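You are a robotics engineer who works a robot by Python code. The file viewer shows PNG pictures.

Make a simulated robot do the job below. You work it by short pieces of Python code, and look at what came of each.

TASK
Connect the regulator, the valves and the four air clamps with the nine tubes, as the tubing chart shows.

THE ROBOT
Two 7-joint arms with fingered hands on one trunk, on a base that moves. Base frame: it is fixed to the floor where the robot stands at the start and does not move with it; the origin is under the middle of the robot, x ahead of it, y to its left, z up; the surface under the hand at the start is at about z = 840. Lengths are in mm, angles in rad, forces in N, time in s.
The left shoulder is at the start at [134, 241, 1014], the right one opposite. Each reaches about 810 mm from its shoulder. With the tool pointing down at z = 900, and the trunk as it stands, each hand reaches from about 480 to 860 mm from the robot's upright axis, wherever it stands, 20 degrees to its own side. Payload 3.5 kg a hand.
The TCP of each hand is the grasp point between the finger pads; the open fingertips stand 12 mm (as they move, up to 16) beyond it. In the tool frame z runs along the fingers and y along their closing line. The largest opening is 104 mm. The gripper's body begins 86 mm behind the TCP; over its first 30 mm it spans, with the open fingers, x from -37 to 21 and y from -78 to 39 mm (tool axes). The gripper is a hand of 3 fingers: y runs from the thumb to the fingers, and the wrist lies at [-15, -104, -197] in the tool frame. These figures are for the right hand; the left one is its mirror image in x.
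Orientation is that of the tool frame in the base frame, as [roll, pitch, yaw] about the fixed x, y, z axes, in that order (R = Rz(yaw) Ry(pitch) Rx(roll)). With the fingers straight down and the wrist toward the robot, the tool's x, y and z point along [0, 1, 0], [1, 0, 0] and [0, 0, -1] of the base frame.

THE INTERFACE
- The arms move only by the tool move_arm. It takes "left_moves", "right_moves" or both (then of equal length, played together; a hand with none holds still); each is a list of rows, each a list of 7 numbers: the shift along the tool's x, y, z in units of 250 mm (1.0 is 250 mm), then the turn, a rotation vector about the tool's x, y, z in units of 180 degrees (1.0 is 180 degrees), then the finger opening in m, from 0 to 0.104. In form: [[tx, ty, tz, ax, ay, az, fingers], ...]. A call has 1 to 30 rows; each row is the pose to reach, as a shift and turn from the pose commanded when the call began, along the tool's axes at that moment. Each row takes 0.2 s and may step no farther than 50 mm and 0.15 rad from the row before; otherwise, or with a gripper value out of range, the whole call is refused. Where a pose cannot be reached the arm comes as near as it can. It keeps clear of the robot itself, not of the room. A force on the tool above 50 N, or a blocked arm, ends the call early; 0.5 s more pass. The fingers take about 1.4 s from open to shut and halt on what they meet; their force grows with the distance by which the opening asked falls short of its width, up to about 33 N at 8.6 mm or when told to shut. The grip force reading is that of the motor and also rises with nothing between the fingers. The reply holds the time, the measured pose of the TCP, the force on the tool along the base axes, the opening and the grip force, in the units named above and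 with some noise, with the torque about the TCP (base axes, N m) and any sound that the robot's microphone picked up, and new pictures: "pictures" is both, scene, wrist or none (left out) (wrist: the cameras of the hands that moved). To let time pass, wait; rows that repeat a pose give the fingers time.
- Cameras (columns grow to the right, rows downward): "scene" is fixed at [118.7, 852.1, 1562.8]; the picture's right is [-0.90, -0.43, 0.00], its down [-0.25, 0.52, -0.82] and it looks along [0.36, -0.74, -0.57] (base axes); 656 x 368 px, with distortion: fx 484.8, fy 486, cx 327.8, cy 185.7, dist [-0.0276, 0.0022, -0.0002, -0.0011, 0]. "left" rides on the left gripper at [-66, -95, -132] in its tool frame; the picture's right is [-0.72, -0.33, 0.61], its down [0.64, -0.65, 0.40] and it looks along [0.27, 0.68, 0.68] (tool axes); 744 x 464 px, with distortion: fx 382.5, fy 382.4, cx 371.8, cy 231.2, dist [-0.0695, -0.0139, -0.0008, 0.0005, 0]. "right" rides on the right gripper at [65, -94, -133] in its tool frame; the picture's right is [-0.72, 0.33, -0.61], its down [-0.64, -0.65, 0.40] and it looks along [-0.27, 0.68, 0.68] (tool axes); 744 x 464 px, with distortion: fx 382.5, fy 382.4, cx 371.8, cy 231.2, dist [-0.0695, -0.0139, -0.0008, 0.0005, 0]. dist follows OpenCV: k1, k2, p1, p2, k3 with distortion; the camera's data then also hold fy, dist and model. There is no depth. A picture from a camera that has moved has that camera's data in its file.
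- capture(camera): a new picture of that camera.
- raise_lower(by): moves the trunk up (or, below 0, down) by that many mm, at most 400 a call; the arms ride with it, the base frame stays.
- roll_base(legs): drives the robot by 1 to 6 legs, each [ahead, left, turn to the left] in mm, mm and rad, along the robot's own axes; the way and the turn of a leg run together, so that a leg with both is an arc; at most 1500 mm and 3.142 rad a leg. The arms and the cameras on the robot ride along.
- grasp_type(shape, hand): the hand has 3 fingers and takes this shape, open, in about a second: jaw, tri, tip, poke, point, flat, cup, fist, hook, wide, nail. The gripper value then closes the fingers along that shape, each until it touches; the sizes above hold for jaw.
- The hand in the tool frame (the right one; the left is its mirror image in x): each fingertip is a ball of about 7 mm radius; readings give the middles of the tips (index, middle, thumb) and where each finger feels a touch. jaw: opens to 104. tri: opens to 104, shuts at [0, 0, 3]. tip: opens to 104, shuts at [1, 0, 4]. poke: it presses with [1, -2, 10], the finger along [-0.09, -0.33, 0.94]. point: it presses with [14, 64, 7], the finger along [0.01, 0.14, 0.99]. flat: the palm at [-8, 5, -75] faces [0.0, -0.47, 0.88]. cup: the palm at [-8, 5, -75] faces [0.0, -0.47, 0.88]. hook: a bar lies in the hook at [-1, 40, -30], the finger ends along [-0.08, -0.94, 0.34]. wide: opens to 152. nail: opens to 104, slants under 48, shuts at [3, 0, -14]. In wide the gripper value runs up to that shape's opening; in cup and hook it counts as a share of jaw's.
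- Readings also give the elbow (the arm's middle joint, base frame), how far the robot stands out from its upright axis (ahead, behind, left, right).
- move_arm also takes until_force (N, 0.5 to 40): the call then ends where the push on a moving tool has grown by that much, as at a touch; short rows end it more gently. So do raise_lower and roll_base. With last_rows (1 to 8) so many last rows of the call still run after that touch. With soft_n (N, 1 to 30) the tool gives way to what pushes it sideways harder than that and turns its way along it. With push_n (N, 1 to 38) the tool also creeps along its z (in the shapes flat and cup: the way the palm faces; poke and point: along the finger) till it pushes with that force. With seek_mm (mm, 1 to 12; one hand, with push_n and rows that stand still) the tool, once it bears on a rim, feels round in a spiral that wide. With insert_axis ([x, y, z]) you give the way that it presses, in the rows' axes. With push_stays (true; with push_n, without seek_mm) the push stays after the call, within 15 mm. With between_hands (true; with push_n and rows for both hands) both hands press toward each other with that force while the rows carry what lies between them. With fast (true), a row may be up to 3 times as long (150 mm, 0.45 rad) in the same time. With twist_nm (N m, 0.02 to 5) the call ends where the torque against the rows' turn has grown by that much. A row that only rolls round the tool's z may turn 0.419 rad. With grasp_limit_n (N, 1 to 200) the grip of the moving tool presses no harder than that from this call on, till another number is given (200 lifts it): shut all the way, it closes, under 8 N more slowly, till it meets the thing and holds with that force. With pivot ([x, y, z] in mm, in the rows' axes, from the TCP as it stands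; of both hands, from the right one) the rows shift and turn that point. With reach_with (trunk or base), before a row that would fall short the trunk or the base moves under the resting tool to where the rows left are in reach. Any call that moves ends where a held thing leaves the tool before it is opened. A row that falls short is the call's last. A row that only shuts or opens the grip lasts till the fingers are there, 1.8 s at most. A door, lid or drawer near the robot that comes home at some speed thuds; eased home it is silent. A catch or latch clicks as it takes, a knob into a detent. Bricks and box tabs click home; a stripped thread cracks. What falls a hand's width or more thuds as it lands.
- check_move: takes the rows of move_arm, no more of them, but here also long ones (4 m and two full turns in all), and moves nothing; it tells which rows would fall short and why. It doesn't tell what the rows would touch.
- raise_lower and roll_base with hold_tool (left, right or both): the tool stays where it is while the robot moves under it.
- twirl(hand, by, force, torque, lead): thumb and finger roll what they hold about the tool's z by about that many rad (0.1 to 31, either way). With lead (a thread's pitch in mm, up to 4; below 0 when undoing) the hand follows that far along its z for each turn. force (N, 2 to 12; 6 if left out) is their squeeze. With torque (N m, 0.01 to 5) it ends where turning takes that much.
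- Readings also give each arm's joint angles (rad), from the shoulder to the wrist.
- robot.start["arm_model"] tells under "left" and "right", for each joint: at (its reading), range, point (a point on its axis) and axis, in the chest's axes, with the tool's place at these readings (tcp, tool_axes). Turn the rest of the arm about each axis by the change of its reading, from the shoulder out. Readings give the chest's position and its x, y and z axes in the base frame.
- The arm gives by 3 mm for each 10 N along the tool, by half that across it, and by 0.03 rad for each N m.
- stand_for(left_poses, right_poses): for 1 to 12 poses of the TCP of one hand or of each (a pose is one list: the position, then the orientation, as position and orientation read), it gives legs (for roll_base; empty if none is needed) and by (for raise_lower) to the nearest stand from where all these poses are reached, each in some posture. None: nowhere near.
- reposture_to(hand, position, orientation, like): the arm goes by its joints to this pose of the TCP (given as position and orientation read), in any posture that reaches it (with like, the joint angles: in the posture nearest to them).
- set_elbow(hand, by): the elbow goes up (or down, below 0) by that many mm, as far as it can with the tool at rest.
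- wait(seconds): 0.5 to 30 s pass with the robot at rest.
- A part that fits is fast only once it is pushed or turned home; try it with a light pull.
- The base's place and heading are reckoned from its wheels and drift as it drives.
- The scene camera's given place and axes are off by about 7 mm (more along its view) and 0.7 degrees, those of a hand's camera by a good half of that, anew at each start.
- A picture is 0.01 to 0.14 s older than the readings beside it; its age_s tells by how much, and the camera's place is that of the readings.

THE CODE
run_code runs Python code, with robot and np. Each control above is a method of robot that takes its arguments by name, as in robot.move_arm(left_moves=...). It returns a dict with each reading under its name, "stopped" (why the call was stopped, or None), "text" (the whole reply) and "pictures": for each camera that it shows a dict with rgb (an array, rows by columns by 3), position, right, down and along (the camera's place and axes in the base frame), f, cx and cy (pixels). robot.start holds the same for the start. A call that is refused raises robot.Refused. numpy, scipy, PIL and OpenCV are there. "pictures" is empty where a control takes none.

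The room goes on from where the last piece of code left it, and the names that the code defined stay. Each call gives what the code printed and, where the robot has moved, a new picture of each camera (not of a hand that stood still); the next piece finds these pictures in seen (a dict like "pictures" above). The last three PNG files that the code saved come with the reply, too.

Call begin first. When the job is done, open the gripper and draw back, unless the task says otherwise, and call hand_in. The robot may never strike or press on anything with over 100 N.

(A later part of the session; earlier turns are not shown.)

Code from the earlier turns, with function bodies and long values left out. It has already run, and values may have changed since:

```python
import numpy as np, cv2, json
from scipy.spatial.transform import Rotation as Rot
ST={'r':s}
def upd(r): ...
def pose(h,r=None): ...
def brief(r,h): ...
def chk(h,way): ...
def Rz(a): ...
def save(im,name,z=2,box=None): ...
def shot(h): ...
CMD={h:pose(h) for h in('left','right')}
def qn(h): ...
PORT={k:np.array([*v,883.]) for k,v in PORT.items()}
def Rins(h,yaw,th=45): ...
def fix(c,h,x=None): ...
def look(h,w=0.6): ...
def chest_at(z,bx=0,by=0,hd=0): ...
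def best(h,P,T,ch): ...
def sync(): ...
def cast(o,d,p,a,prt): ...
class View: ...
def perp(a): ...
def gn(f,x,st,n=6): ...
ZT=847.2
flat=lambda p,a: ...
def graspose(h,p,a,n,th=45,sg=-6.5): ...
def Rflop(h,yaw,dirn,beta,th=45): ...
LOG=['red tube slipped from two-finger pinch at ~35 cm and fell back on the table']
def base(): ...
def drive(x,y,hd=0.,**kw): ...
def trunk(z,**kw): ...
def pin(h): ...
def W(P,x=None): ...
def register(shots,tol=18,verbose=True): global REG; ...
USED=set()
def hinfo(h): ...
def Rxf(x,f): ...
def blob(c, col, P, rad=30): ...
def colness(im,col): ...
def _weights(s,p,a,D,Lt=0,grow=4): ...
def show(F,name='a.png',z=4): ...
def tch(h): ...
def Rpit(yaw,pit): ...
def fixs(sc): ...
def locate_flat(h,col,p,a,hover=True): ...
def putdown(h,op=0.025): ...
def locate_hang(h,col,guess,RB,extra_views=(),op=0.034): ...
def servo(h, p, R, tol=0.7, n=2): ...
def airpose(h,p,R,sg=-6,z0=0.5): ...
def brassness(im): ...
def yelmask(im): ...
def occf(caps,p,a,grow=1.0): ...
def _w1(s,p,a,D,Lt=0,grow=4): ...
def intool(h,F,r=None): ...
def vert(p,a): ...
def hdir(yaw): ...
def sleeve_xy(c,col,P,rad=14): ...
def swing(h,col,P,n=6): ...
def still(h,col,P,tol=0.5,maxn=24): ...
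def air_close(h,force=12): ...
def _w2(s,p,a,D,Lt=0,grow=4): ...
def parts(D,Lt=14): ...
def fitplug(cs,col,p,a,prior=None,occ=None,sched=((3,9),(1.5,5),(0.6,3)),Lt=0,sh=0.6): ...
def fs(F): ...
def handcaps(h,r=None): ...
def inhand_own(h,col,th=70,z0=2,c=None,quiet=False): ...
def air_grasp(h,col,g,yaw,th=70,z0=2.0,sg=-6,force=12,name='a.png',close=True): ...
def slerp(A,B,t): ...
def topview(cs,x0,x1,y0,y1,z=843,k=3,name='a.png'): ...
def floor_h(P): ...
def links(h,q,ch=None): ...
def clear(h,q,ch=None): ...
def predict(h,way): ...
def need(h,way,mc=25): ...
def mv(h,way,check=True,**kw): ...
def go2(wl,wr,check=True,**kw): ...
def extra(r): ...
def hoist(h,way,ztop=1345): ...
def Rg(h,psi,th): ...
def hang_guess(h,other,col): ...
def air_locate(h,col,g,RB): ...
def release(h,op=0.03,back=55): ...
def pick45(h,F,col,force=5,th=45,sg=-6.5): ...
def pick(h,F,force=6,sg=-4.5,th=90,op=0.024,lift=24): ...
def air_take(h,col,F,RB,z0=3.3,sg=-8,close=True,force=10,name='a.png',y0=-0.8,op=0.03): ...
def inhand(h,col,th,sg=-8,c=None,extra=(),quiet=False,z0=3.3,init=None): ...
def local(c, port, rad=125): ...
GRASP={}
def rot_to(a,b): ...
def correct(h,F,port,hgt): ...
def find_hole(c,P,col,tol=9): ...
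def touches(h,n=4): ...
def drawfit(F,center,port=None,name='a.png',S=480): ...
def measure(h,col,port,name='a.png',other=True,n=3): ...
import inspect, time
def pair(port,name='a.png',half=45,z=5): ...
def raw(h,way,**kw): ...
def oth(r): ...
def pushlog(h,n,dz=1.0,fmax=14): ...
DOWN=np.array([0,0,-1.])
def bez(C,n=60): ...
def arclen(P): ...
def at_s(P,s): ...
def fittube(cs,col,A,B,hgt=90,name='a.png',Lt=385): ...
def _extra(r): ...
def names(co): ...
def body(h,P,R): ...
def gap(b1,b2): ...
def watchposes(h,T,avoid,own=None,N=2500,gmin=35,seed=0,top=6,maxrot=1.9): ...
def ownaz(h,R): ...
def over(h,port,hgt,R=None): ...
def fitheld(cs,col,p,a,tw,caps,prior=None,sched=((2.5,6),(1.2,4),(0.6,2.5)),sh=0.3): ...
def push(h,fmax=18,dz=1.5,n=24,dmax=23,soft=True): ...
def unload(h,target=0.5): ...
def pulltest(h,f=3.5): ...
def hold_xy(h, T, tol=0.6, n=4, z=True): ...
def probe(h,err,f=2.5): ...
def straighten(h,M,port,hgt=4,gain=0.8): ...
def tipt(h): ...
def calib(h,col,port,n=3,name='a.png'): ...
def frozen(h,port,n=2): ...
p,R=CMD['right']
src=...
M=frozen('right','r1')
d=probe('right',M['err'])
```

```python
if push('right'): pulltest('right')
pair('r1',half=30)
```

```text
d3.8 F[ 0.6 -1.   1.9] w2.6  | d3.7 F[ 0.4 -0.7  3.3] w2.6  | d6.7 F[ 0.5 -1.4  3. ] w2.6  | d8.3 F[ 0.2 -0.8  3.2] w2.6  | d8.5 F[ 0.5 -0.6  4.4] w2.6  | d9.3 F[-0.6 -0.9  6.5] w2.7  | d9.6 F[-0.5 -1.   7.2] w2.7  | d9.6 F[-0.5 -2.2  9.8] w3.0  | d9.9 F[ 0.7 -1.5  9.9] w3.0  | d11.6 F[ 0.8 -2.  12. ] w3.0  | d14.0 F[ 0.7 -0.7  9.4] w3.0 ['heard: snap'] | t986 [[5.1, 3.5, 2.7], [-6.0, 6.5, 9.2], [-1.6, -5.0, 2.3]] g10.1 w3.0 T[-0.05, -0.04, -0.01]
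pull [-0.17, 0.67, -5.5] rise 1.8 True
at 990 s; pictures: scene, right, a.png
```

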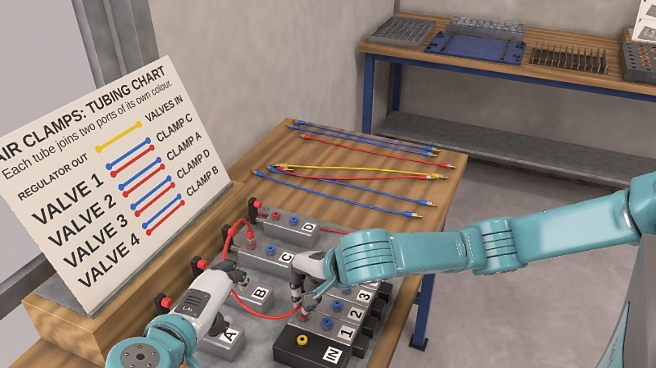

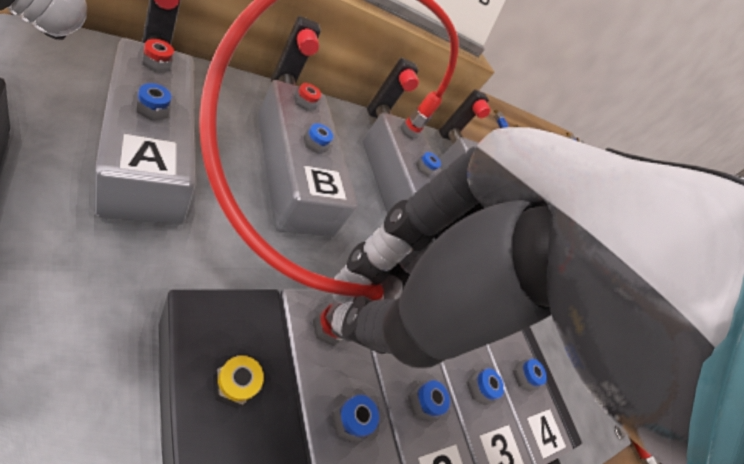

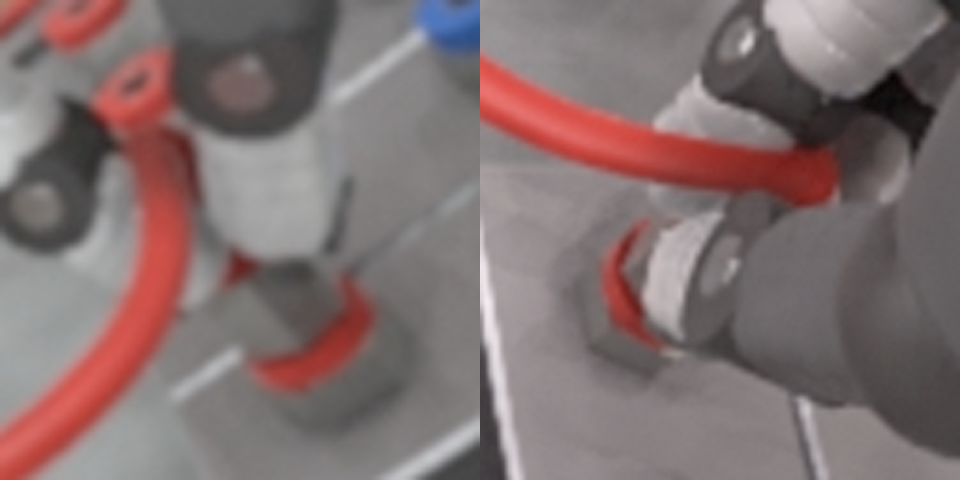

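```python
USED.add('r1')
def letgo(h,op=0.028,back=25,up=110):
    p,R=CMD[h];mv(h,[(p,R,op),(p,R,op)],strict=False);p,R=CMD[h]
    n=R[:,0]*[1,1,0];n/=np.linalg.norm(n);n*=np.sign(n@R[:,2])
    r=mv(h,[(p+[0,0,10],R),(p-n*back+[0,0,35],R),(p-n*back*1.6+[0,0,up],R)],step=12);print(brief(r,h),oth(r))
letgo('right')
p,R=CMD['left'];mv('left',[(p+[-30,30,90],R),(np.array([400,560,1100.]),Rpit(0,10))])
upd(robot.wait(seconds=1));save(shot('scene'),'a.png',2)
```

```text
t994 right p[ 364.2  344.4 1036.3] F[-0.3  0.2 -0.9] w28.4 g0.1 stop:None []
at 999 s; pictures: scene, right, left, a.png
```

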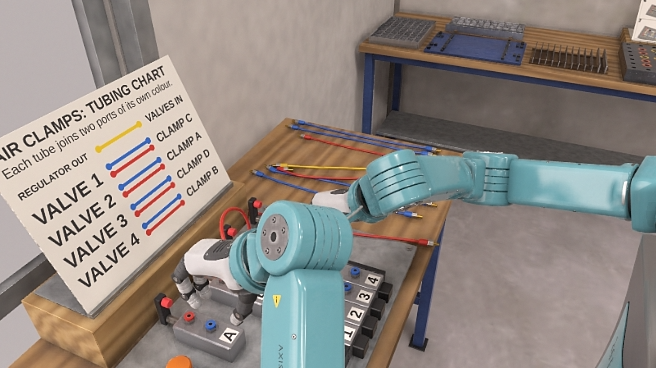

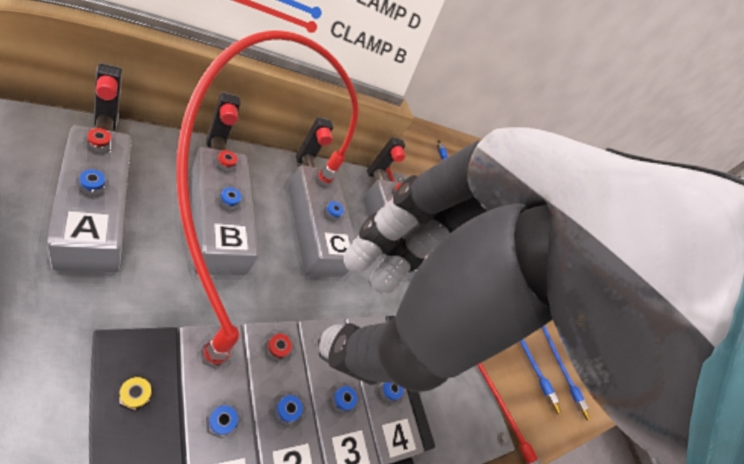

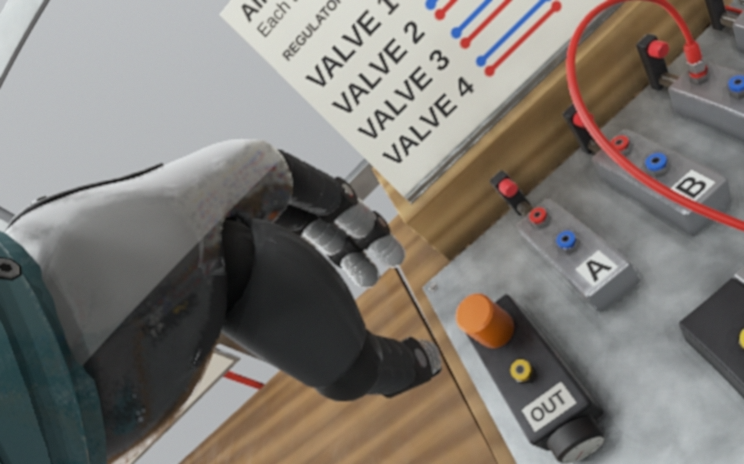

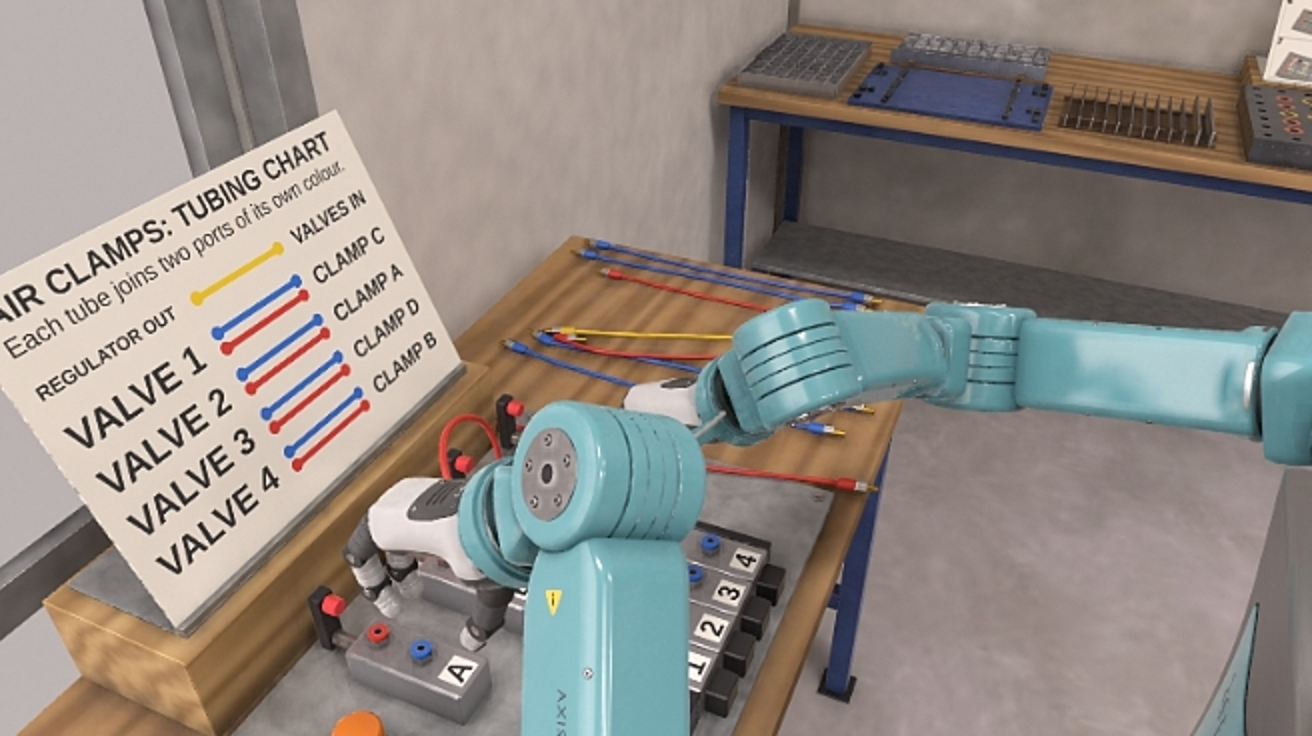

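```python
def park(h,dx=540,dy=260,z=1110):
    b=base();m=1 if h=='left' else -1;mv(h,(np.array([b[0]+dx,b[1]+m*dy,z]),Rpit(0,10)))
p,R=CMD['right'];mv('right',(p+[0,-20,70],R));park('right');park('left')
drive(-180,-330)
c=fix(look('left'),'left');topview([c],230,480,-420,60,z=847,k=2.2,name='b.png')
p0=W([325,-58,ZT]);print(p0)
F=locate_flat('left','b',p0,hdir(180));show(F)
```

```text
base [-175.3, -336.3, 0.006] None []
[325.8 -41.7 847.1]
p[326.7 -42.5 847.6] a[-56.9  -6.5  -0.2] cost 4.7 off[0.0] dr[-0.] b[1.01]
at 1011 s; pictures: scene, right, left, b.png, a.png
```

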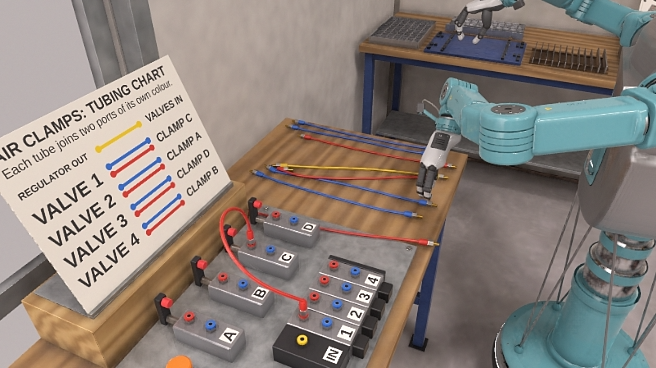

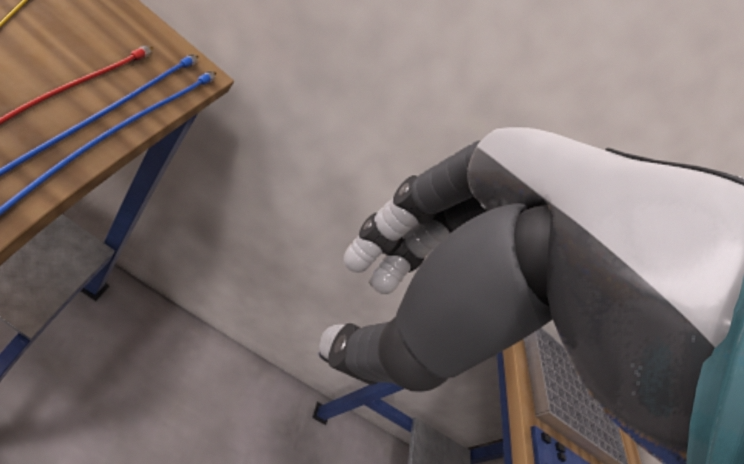

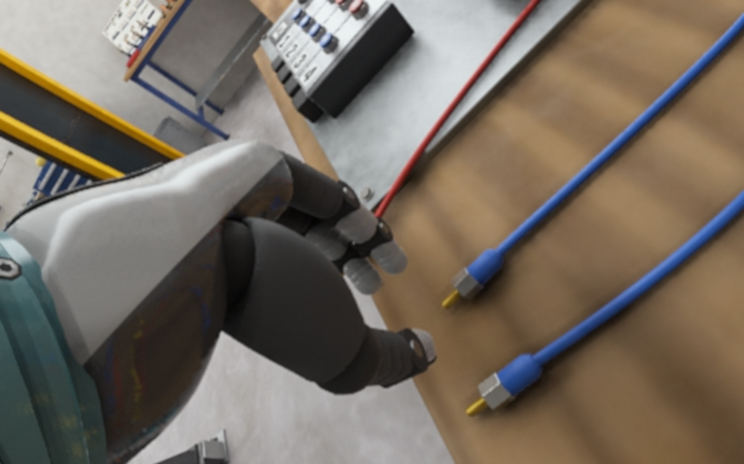

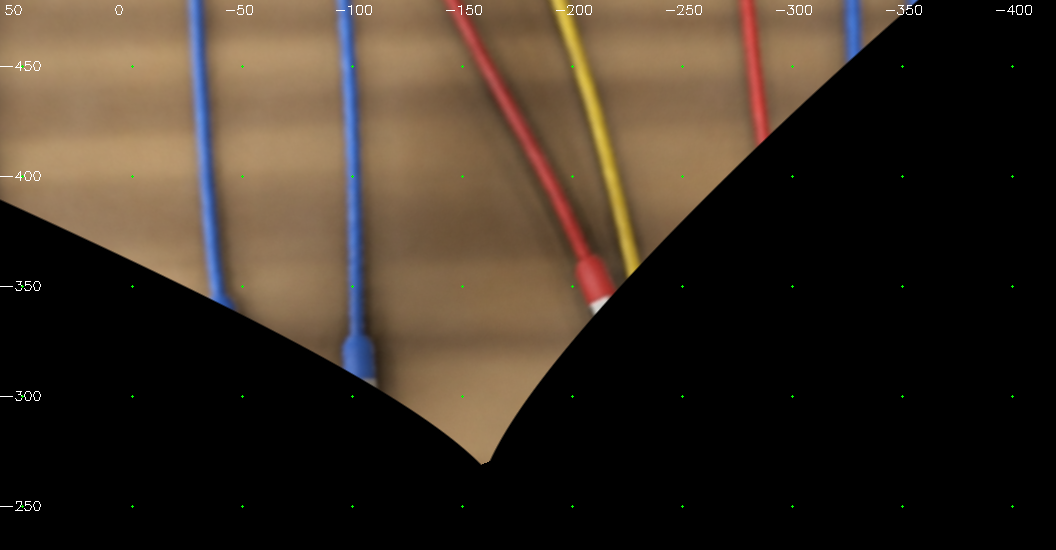

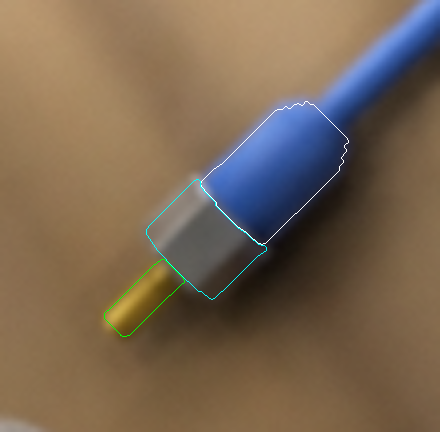

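```python
pick('left',F,force=6,sg=-5)
p,R=CMD['left'];mv('left',(p+[25,0,25],R),step=10);print(tch('left'))
mv('left',([400,-42,930],Rpit(45,0)),step=14,astep=0.06);print(tch('left'))
```

```text
t1015 left p[329.9 -39.7 852.2] F[0.3 0.2 0.2] w25.2 g0.1 stop [331.2 -41.5 850.8] None
t1016 left p[330.  -39.7 852.4] F[1.1 0.3 1.4] w9.2 g6.0 stop: t1016 [[-7.2, 7.0, 5.4], [8.8, 7.8, 5.5], [0.6, -6.1, 4.0]] g6.0 w9.2 T[0.01, 0.02, 0.03]
t1017 [[-7.9, 6.4, 5.3], [9.0, 8.4, 6.2], [0.0, -5.4, 3.0]] g6.3 w9.2 T[-0.02, -0.02, -0.01] [[-8.0, 11.7, 4.7], [7.8, 12.2, 4.4], [0.6, -12.2, 3.7]]
t1018 [[-7.8, 7.0, 4.8], [9.1, 7.3, 6.2], [0.1, -7.4, 4.4]] g5.7 w8.8 T[0.0, 0.0, -0.01]
t1022 [[-8.5, 6.8, 5.4], [8.9, 6.3, 5.9], [-0.4, -6.2, 4.4]] g6.1 w8.2 T[0.01, -0.03, 0.0]
at 1022 s; pictures: scene, left
```

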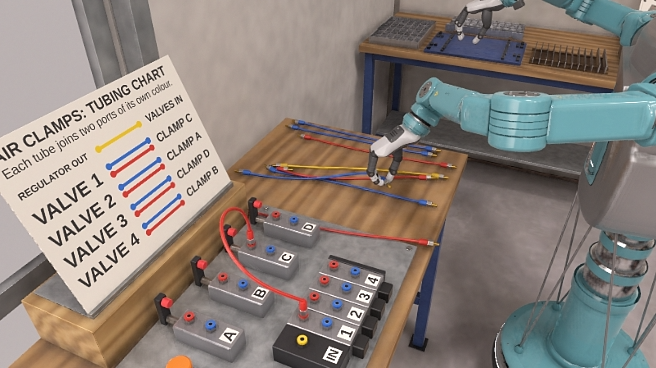

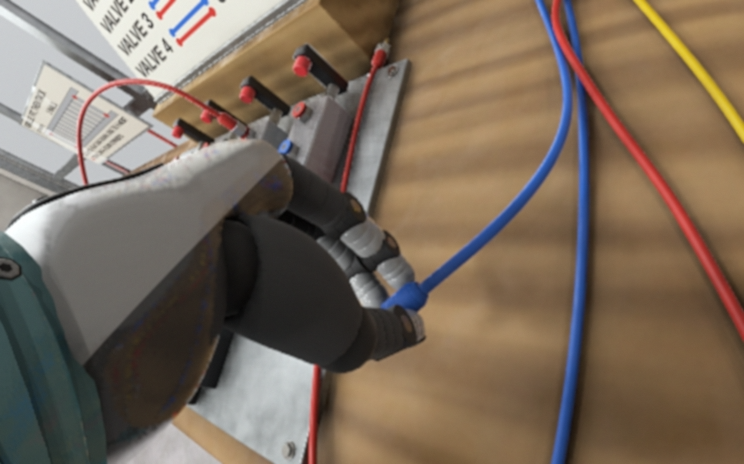

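```python
def grip(h,n=6):
    T=[];Wd=[];Fi=[]
    for i in range(n):
        r=upd(robot.wait(seconds=.5));t=r.get(h+'_touch')
        if not t: print('no touch');return None
        T.append([x if x else [np.nan]*3 for x in t]);Wd.append(r[h+'_width']);Fi.append(r[h+'_fingertips'])
    T=np.nanmean(np.array(T,float),0);Fi=np.mean(Fi,0);print('touch',T.tolist().__repr__()[:0],np.round(T,1).tolist(),'tips',np.round(Fi,1).tolist(),'w',Wd[0],Wd[-1]);return T
grip('left');upd(robot.wait(seconds=5));grip('left')
```

```text
touch  [[-8.8, 6.8, 5.8], [9.1, 6.9, 5.9], [0.7, -6.2, 5.0]] tips [[-8.9, 11.8, 3.8], [7.8, 12.2, 4.4], [0.7, -12.2, 2.5]] w 7.7 9.9
touch  [[-9.0, 7.2, 5.0], [9.2, 7.0, 5.8], [-0.3, -6.4, 5.1]] tips [[-9.0, 11.9, 3.8], [8.1, 12.2, 4.2], [0.1, -12.5, 2.6]] w 9.5 9.0
at 1033 s; pictures: scene
```

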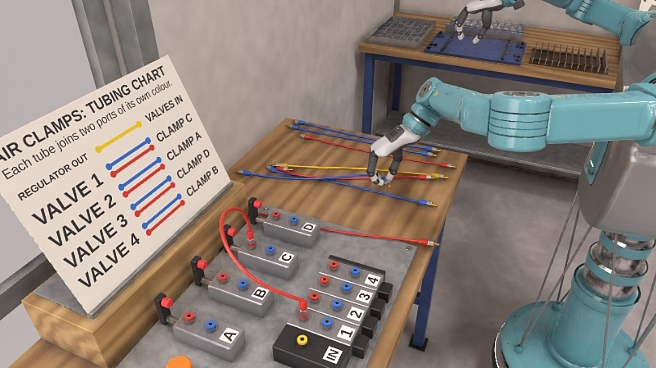

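```python
gp,gR=graspose('left',np.r_[F['p'][:2],ZT],F['a']*[1,1,0],DOWN,90,-5)
mv('left',[(gp+[25,0,45],gR),(gp+[0,0,12],gR)],step=14,astep=0.06)
r=mv('left',(gp+[0,0,-5],gR),step=1.5,until_force=3);print(brief(r,'left')[:60])
p,R=CMD['left'];mv('left',[(p,R,0.024),(p,R,0.024)],strict=False)
def settle(h,f=3.0,n=7):
    for i in range(n):
        p,R=CMD[h];r=raw(h,[(p+[0,0,-1.0*(i>0)],R)]*4);Fz=r[h+'_mean force'][2];print('z %.1f F %.1f'%(pose(h)[0][2],Fz),end=' | ')
        if Fz>f: break
    print(r.get(h+'_touch'))
settle('left');c=shot('left')
p,R=CMD['left'];r=mv('left',[(p,R,0.0),(p,R,0.0)],grasp_limit_n=6);print(brief(r,'left')[:62],tch('left'))
mv('left',(p+[0,0,26],R),step=8);grip('left');save(c,'a.png',1)
```

```text
t1040 left p[331.9 -40.  854.5] F[0.8 0.3 0.4] w8.7 g6.1 sto
z 854.1 F -0.0 | z 853.2 F 0.2 | z 854.4 F 0.1 | z 851.7 F 2.5 | z 851.4 F 4.2 | [[-9.4, 19.4, 12.6], None, [-3.2, -22.6, 12.2]]
t1047 left p[332.8 -41.3 851.9] F[1.1 0.7 5.4] w8.6 g6.0 stop: t1047 [[-6.9, 7.9, 8.0], [9.0, 6.8, 6.9], [-2.3, -14.1, 8.7]] g6.0 w8.6 T[-0.04, 0.0, -0.01]
touch  [[-8.8, 5.1, 5.0], [8.0, 6.1, 6.5], [-0.0, -8.8, 3.9]] tips [[-9.3, 10.4, 4.7], [8.1, 11.8, 3.9], [-0.1, -14.3, 3.6]] w 9.1 8.7
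at 1051 s; pictures: scene, left, a.png
```

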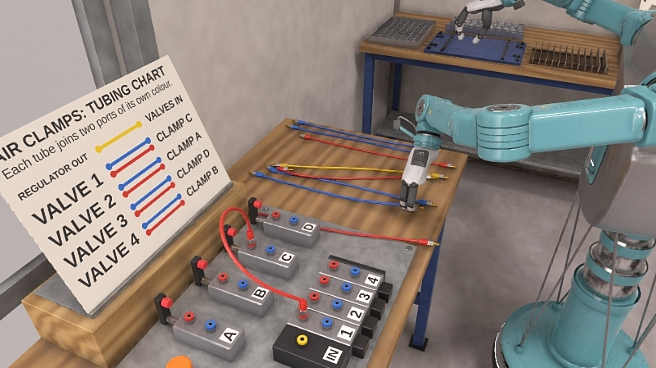

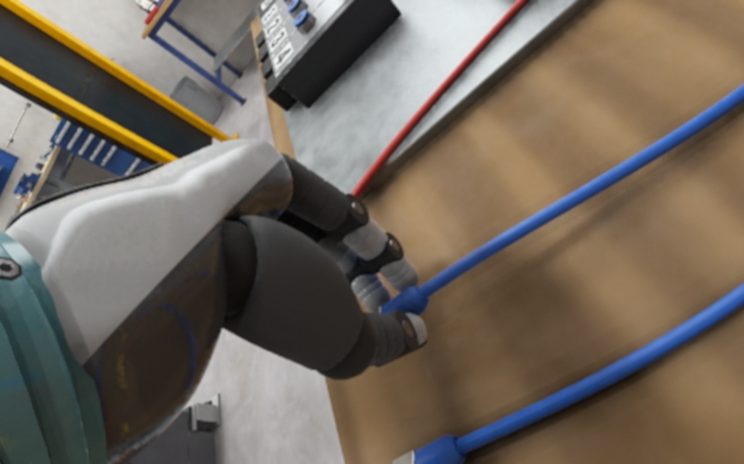

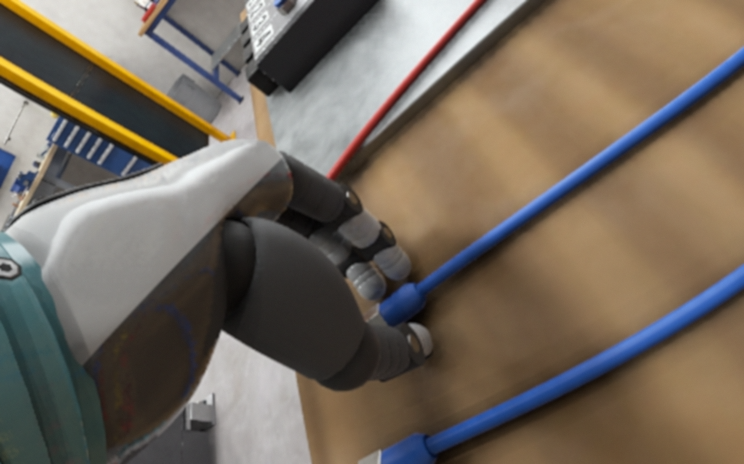

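```python
p,R=CMD['left'];mv('left',(p+[20,5,25],R),step=10)
mv('left',([380,-35,960],Rpit(50,0)),step=14,astep=0.06);print(tch('left'))
drive(-100,-110,hold_tool='left');print(tch('left'),pose('left')[0],pose('right')[0])
hoist('left',[([490,-30,1110],Rpit(25,25)),([555,-25,1220],Rpit(10,55))])
mv('right',([470,-240,1080],Rins('right',85,45)))
g=hang_guess('right','left','b')
```

```text
t1056 [[-9.3, 5.7, 4.4], [8.0, 5.8, 5.8], [-0.4, -7.9, 4.1]] g6.3 w7.9 T[0.0, 0.0, 0.02]
base [-100.2, -110.6, -0.001] None []
t1061 [[-8.6, 5.2, 5.1], [8.7, 5.9, 6.2], [0.0, -8.0, 4.4]] g5.7 w7.9 T[0.01, 0.04, 0.01] [382.1 -38.6 958.1] [ 438.  -373.3 1111.7]
  > ['heard: thud', 'stopped in row 8 (left hand): the held thing left the tool; the commanded pose is now the measured one']
  ! left 103.0 0.338 stopped in row 8 (left hand): the held thing left the tool; the commanded pose is now the measured one [ 431.2  -34.6 1025.6] [1.96, 0.19, -1.829, 1.749, 1.091, -1.817, 2.189]
Traceback (most recent call last):
  File "code148", line 5, in <module>
    hoist('left',[([490,-30,1110],Rpit(25,25)),([555,-25,1220],Rpit(10,55))])
    ~~~~~^^^^^^^^^^^^^^^^^^^^^^^^^^^^^^^^^^^^^^^^^^^^^^^^^^^^^^^^^^^^^^^^^^^^
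  File "code80", line 8, in hoist
    mv(h,w,step=14,astep=0.08);print(tch(h))
    ~~^^^^^^^^^^^^^^^^^^^^^^^^
  File "code79", line 12, in mv
    r=_mv(h,way,**kw);m=clear(h,qn(h))
  File "code56", line 17, in mv
    if strict: raise RuntimeError('move fell short')
               ^^^^^^^^^^^^^^^^^^^^^^^^^^^^^^^^^^^^^
RuntimeError: move fell short
at 1063 s; pictures: scene, right, left
```

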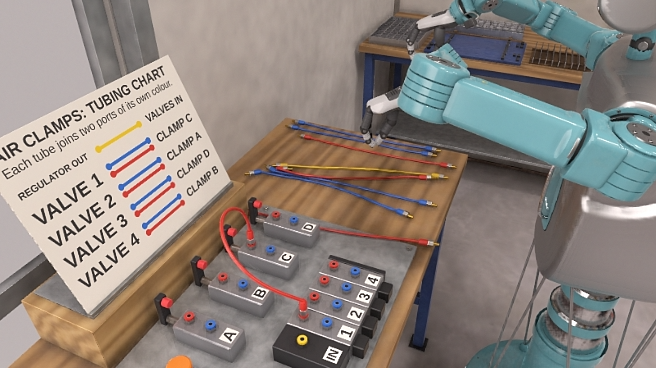

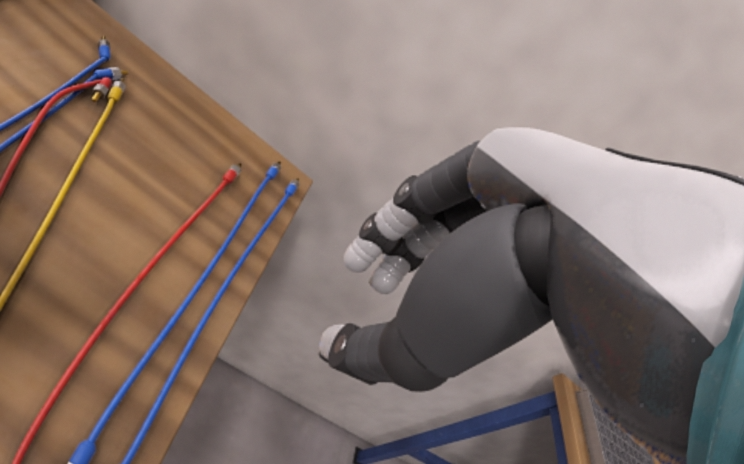

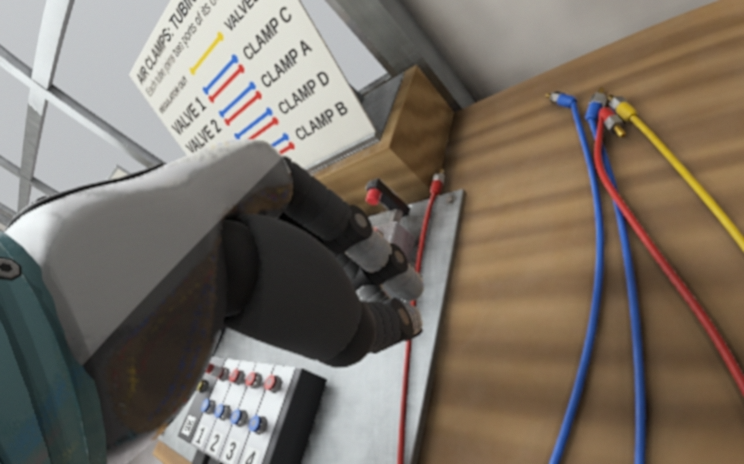

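```python
LOG.append('B1 stiff near plug slipped from left hand, fell ~15 cm to table')
mv('left',(np.array([450,-10,1080.]),Rpit(20,5),0.03));c1=fix(look('left'),'left')
mv('left',(np.array([600,-30,1060.]),Rpit(10,15)));c2=fix(look('left'),'left')
mv('left',(np.array([430,20,1080.]),Rpit(-35,-20)));c3=fix(look('left'),'left')
topview([c2],600,860,-420,140,z=847,k=2.4,name='a.png')
topview([c3],230,520,-420,140,z=847,k=2.4,name='b.png')
topview([c1],230,860,-420,140,z=847,k=1.6,name='c.png')
```

```text
at 1069 s; pictures: scene, left, a.png, b.png, c.png
```

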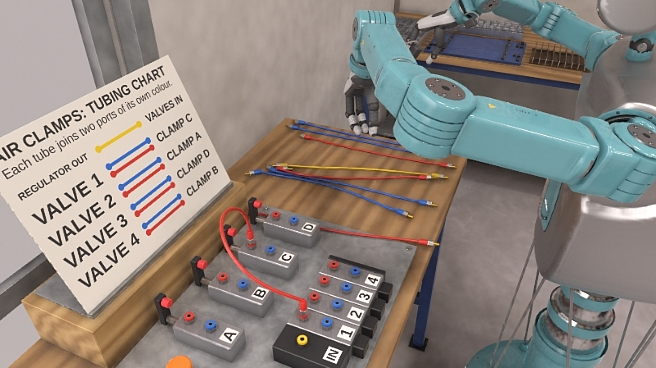

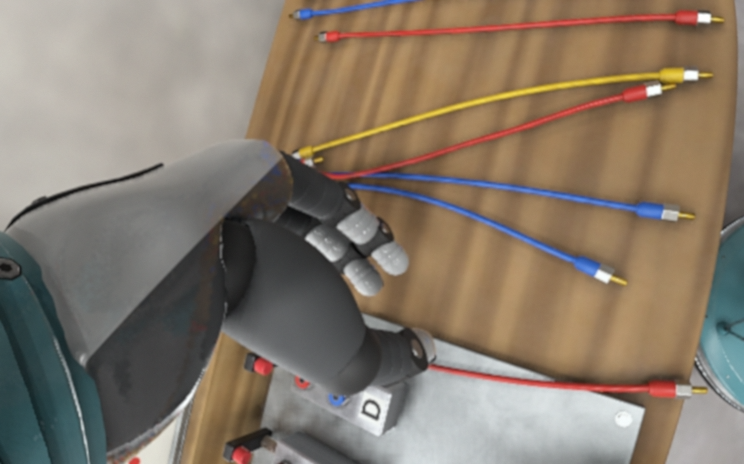

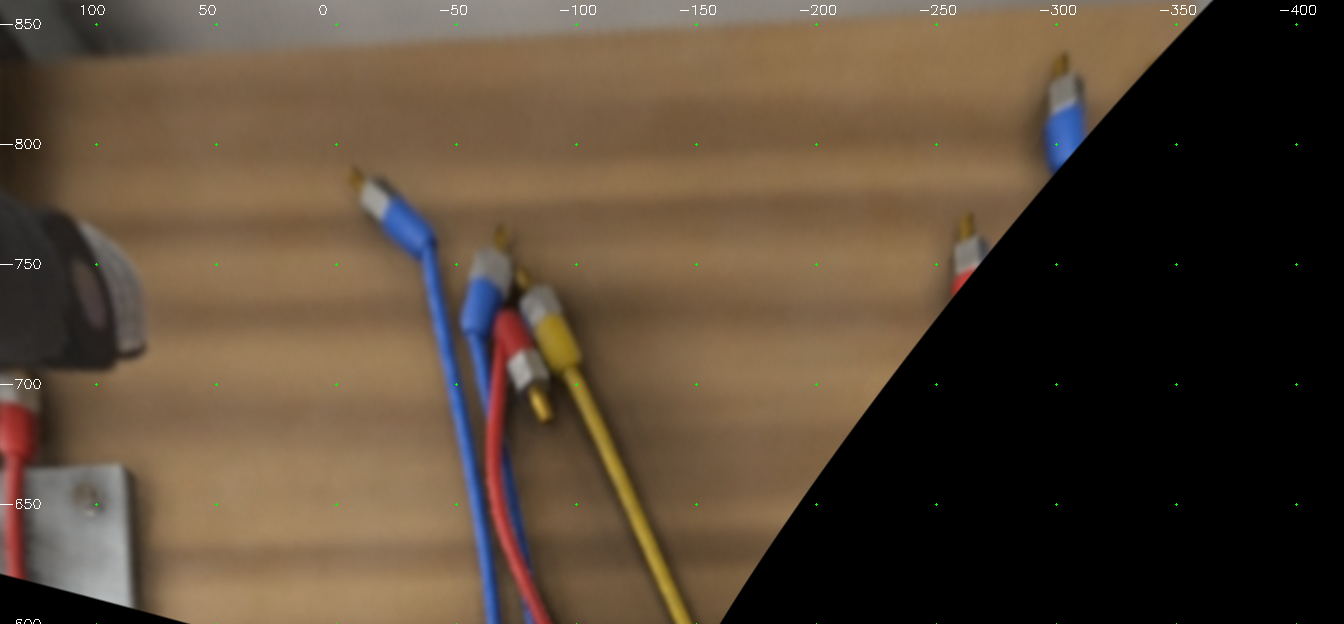

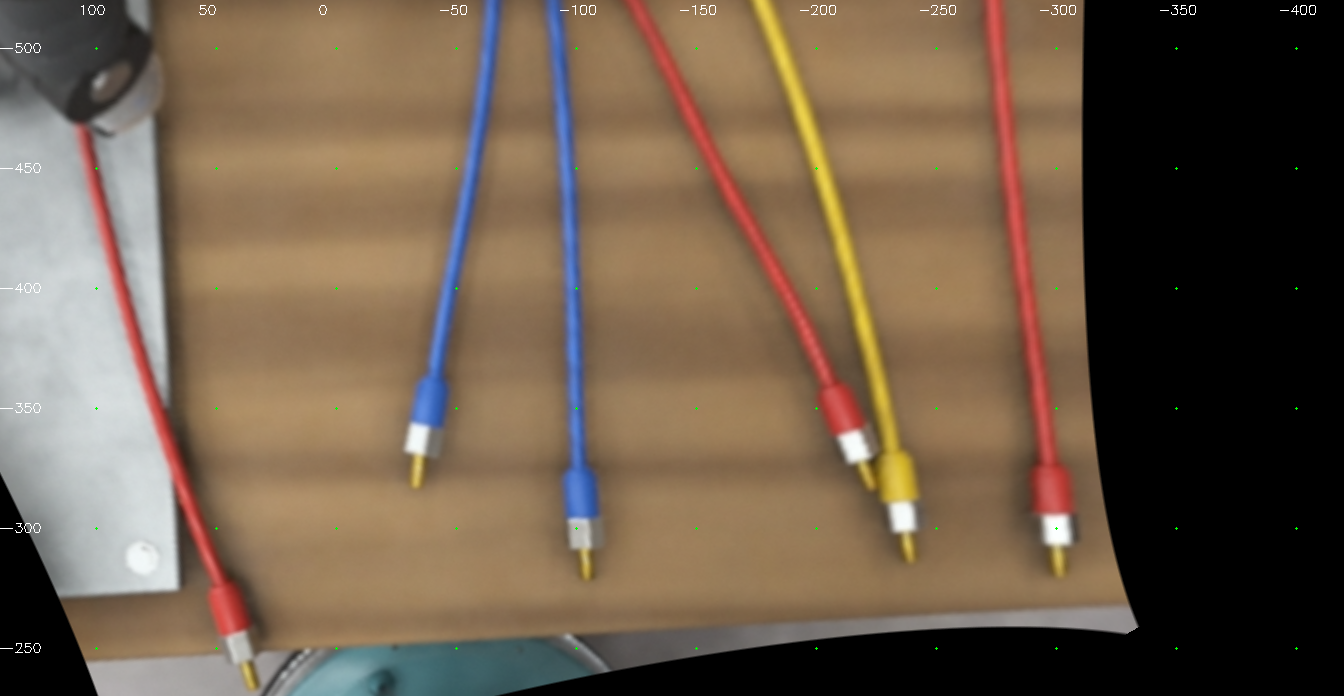

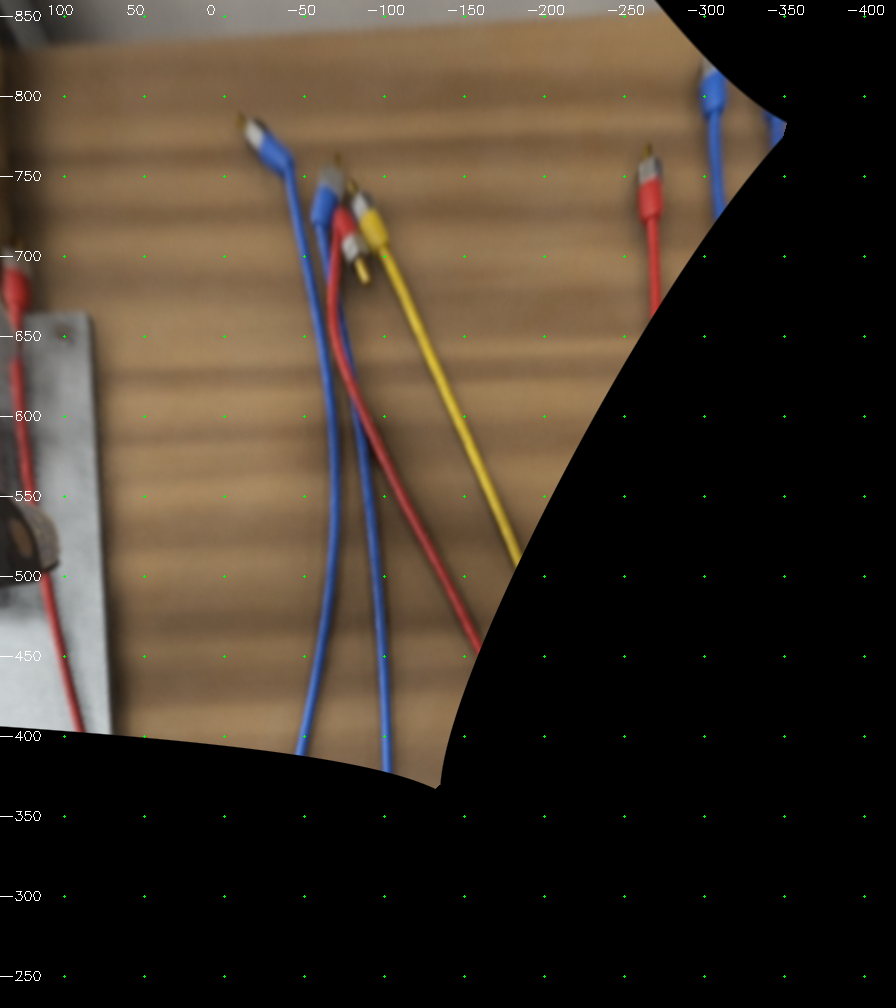

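```python
F=fitplug([c2],'b',np.array([772,-22,ZT]),hdir(48),flat);print(fs(F))
gp,gR=graspose('left',F['p'],F['a'],DOWN,90,-5)
def stands(h,gp,gR,bxs,bys,zs):
    for bx in bxs:
        for z in zs:
            o=[]
            for by in bys:
                ch=chest_at(z,bx,by);b=best(h,gp,gR,ch);o.append('   -    ' if b is None else '%.2f/%3d'%(b[3],clear(h,b[0],ch)))
            print(bx,z,o)
stands('left',gp,gR,(0,-40),(-300,-200,-100,0,100),(1075,1110,1150))
```

```text
p[770.  -23.9 847.2] a[39. 42. -0.] cost 2.0 off[0.0] dr[0.] b[0.32]
0 1075 ['   -    ', '   -    ', '   -    ', '   -    ', '   -    ']
0 1110 ['   -    ', '   -    ', '   -    ', '   -    ', '   -    ']
0 1150 ['   -    ', '   -    ', '   -    ', '   -    ', '   -    ']
-40 1075 ['   -    ', '   -    ', '   -    ', '   -    ', '   -    ']
-40 1110 ['   -    ', '   -    ', '   -    ', '   -    ', '   -    ']
-40 1150 ['   -    ', '   -    ', '   -    ', '   -    ', '   -    ']
at 1069 s; pictures: none, as the robot has not moved
```

```python
stands('left',gp,gR,(0,),(-300,-250,-200,-150,-100),(960,1000,1030,1055))
gp2,gR2=graspose('right',F['p'],-F['a'],DOWN,90,5)
stands('right',gp2,gR2,(0,),(150,200,250,300,350),(960,1000,1030,1055))
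print(robot.stand_for(left_poses=[list(gp)+list(Rot.from_matrix(gR).as_euler('xyz'))]))
print(ST['r']['chest position'],base())
```

```text
0 960 ['0.65/-20', '0.69/-41', '0.72/-44', '0.71/-46', '0.59/-44']
0 1000 ['0.53/ 26', '0.66/  2', '0.70/-16', '0.66/-14', '0.53/-12']
0 1030 ['0.25/115', '0.50/ 42', '0.56/  1', '0.54/  3', '0.43/ 11']
0 1055 ['   -    ', '0.16/134', '0.34/ 56', '0.30/ 57', '   -    ']
0 960 ['0.40/ 64', '0.42/ 63', '0.47/ 63', '0.51/ 62', '0.56/ 60']
0 1000 ['0.50/ 96', '0.53/ 96', '0.56/ 96', '0.60/ 94', '0.65/ 92']
0 1030 ['0.52/117', '0.59/119', '0.62/121', '0.67/120', '0.72/118']
0 1055 ['0.46/129', '0.61/137', '0.68/137', '0.72/137', '0.66/122']
{'stopped': None, 'text': 'legs: [[225.0, 0.0, 0.0], [0.0, 0.0, -0.262]]\nby: 0.0', 'legs': [[225.0, 0.0, 0.0], [0.0, 0.0, -0.262]], 'by': 0.0, 'pictures': {}}
[-51.9, -110.4, 1192.6] [-100.3 -110.6   -0. ]
at 1069 s; pictures: scene
```

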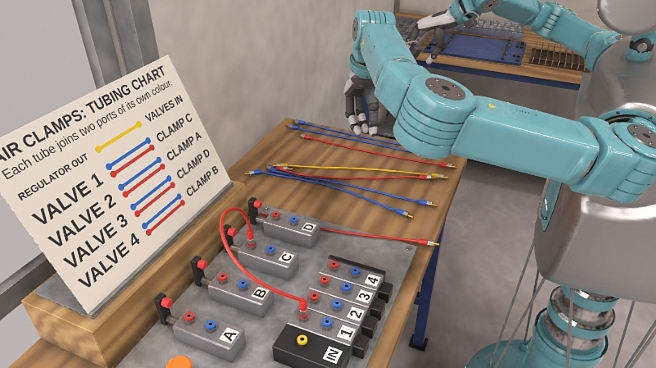

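```python
F0=F
park('left',520,230,1190);park('right',500,280,1190)
upd(robot.set_elbow(hand='left',by=40))
drive(-60,-255);trunk(1042);drive(0,-255)
print(pose('left')[0],pose('right')[0],clear('left',qn('left')),clear('right',qn('right')))
F=locate_flat('left','b',F0['p'],F0['a']);show(F)
```

```text
base [-63.2, -253.7, 0.001] None []
chest [45.8, -251.6, 1043.9] None
base [-1.5, -252.1, -0.006] None []
[ 520.2  -22.6 1038.3] [ 503.  -532.7 1037.4] 61.96614578616675 958.7082076177073
Traceback (most recent call last):
  File "code152", line 7, in <module>
    F=locate_flat('left','b',F0['p'],F0['a']);show(F)
  File "code49", line 10, in locate_flat
    mv(h,(gp-gR@[30*m,25,65],gR,0.03),quiet=True)
    ~~^^^^^^^^^^^^^^^^^^^^^^^^^^^^^^^^^^^^^^^^^^^
  File "code79", line 8, in mv
    try: need(h,way,45)
         ~~~~^^^^^^^^^^
  File "code78", line 31, in need
    if not t.startswith('every'): raise RuntimeError('unreachable: '+t[:330])
                                  ^^^^^^^^^^^^^^^^^^^^^^^^^^^^^^^^^^^^^^^^^^^
RuntimeError: unreachable: left hand would fall short: row 1 (row 1: the arm is stretched; short by 10.0 mm and 0.035 rad; the last pose is in reach with the trunk moved by -50.0 mm; with reach_with the robot looks for a place from which the rows are in reach)
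left fingertips at the last pose, as now bent (base frame): [[779.0, -10.0, 914.0], [792.0, 3.0,
at 1079 s; pictures: scene, right, left
```

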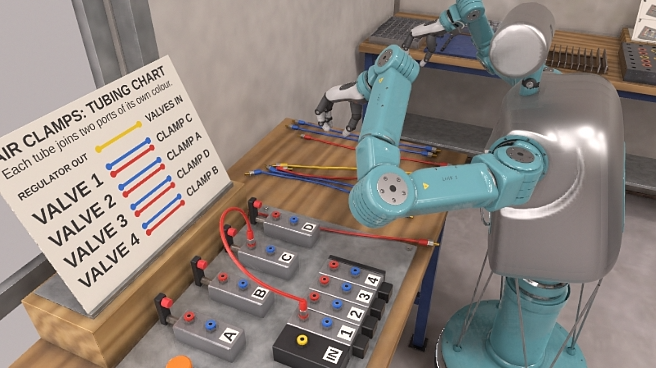

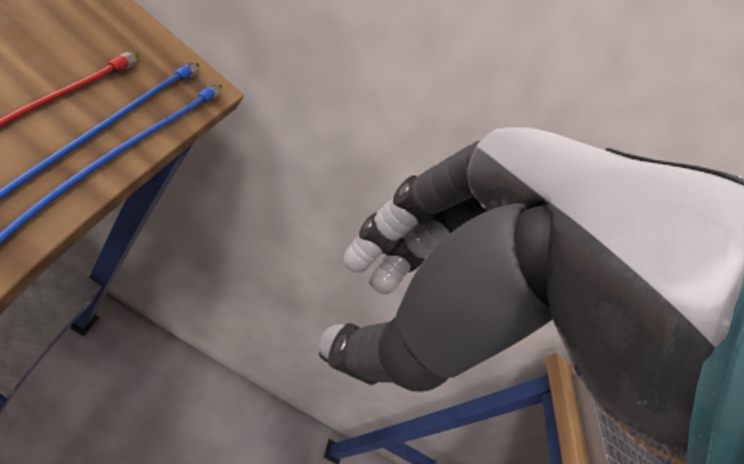

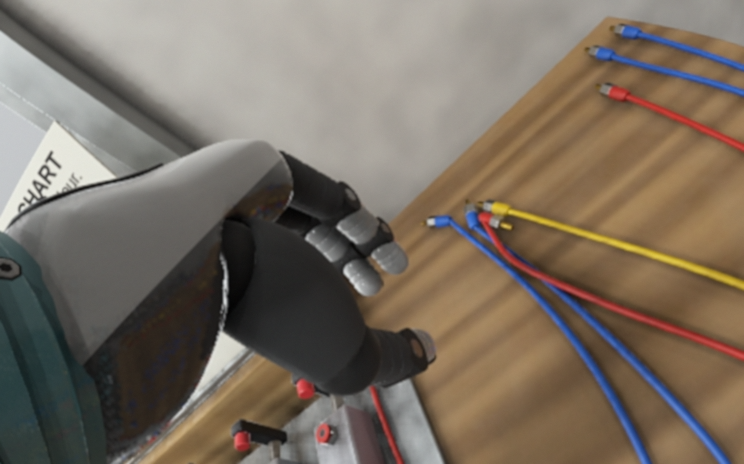

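```python
gp,gR=graspose('left',F0['p'],F0['a'],DOWN,90,-5)
mv('left',(gp+[-30,12,65],Rz(10)@gR,0.03));print(clear('left',qn('left')))
F=locate_flat('left','b',F0['p'],F0['a'],hover=False);show(F)
gp,gR=graspose('left',F['p'],F['a'],DOWN,90,-5);print(chk('left',[(gp+[0,0,25],gR),(gp+[0,0,-3],gR)])[:250],predict('left',[(gp+[0,0,25],gR),(gp,gR)]))
```

```text
raising elbow: left arm clearance 23 q [ 1.8  0.5 -1.1  1.   1.4 -1.3 -0.2]
69.67699357227218
p[771.5 -22.9 847.2] a[39.2 41.8  0.2] cost 4.6 off[0.0] dr[0.1] b[0.81]
every row is in reach
left fingertips at the last pose, as now bent (base frame): [[778.0, -49.0, 846.0], [791.0, -36.0, 846.0], [752.0, -11.0, 847.0]] (np.float64(51.62972710741269), array([ 1.9,  0.3, -1.6,  0.4,  2. , -1.1, -0.8]))
at 1083 s; pictures: scene, left, a.png
```

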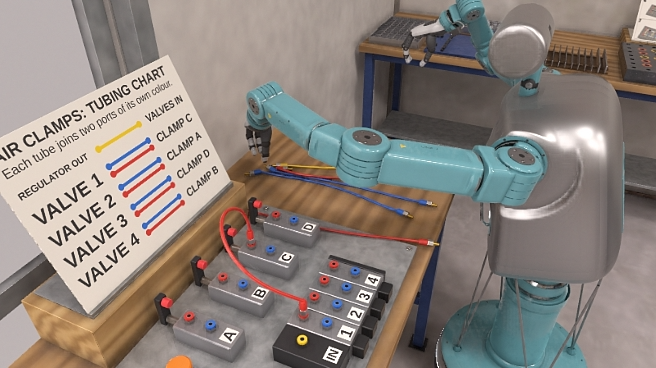

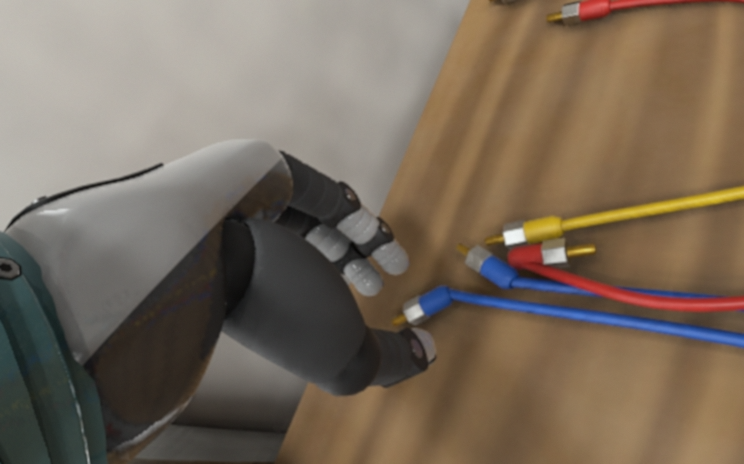

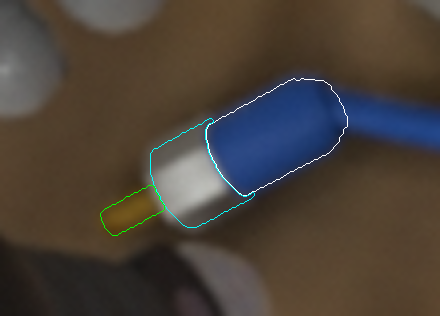

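```python
def pick(h,F,force=6,sg=-5,th=90,op=0.024,lift=24,Q=False,fset=2.0):
    a=F['a']*[1,1,0];a/=np.linalg.norm(a);m=-1 if Q else 1
    gp,gR=graspose(h,np.r_[F['p'][:2],ZT],a*m,DOWN,th,sg*m)
    mv(h,[(gp+[0,0,25],gR,op),(gp+[0,0,10],gR)]);hold_xy(h,gp+[0,0,9],1.0,2)
    p,R=CMD[h];r=mv(h,(p+[0,0,-13],R),step=1.5,until_force=2.5);print(brief(r,h)[:62],gp)
    settle(h,fset);p,R=CMD[h]
    r=mv(h,[(p,R,0.0),(p,R,0.0)],grasp_limit_n=force);print(brief(r,h)[:62])
    r=mv(h,(p+[0,0,lift],R),step=8);return grip(h,4)
pick('left',F)
```

```text
t1088 left p[768.1 -26.2 851.7] F[-0.3 -0.2 -0.1] w23.7 g0.1 s [768.7 -26.6 850.8]
z 851.7 F 0.4 | z 851.9 F 1.8 | z 851.5 F 3.3 | [[-10.3, 18.3, 11.8], None, [-3.9, -19.8, 12.0]]
t1092 left p[767.6 -27.5 854.1] F[ 1.2 -2.1  4.8] w8.2 g6.0 st
touch  [[-9.0, 5.9, 5.0], [9.0, 5.9, 6.1], [0.1, -8.1, 3.8]] tips [[-9.0, 11.2, 4.2], [9.3, 11.1, 3.9], [-0.3, -12.6, 3.5]] w 9.6 9.6
at 1096 s; pictures: scene, left
```

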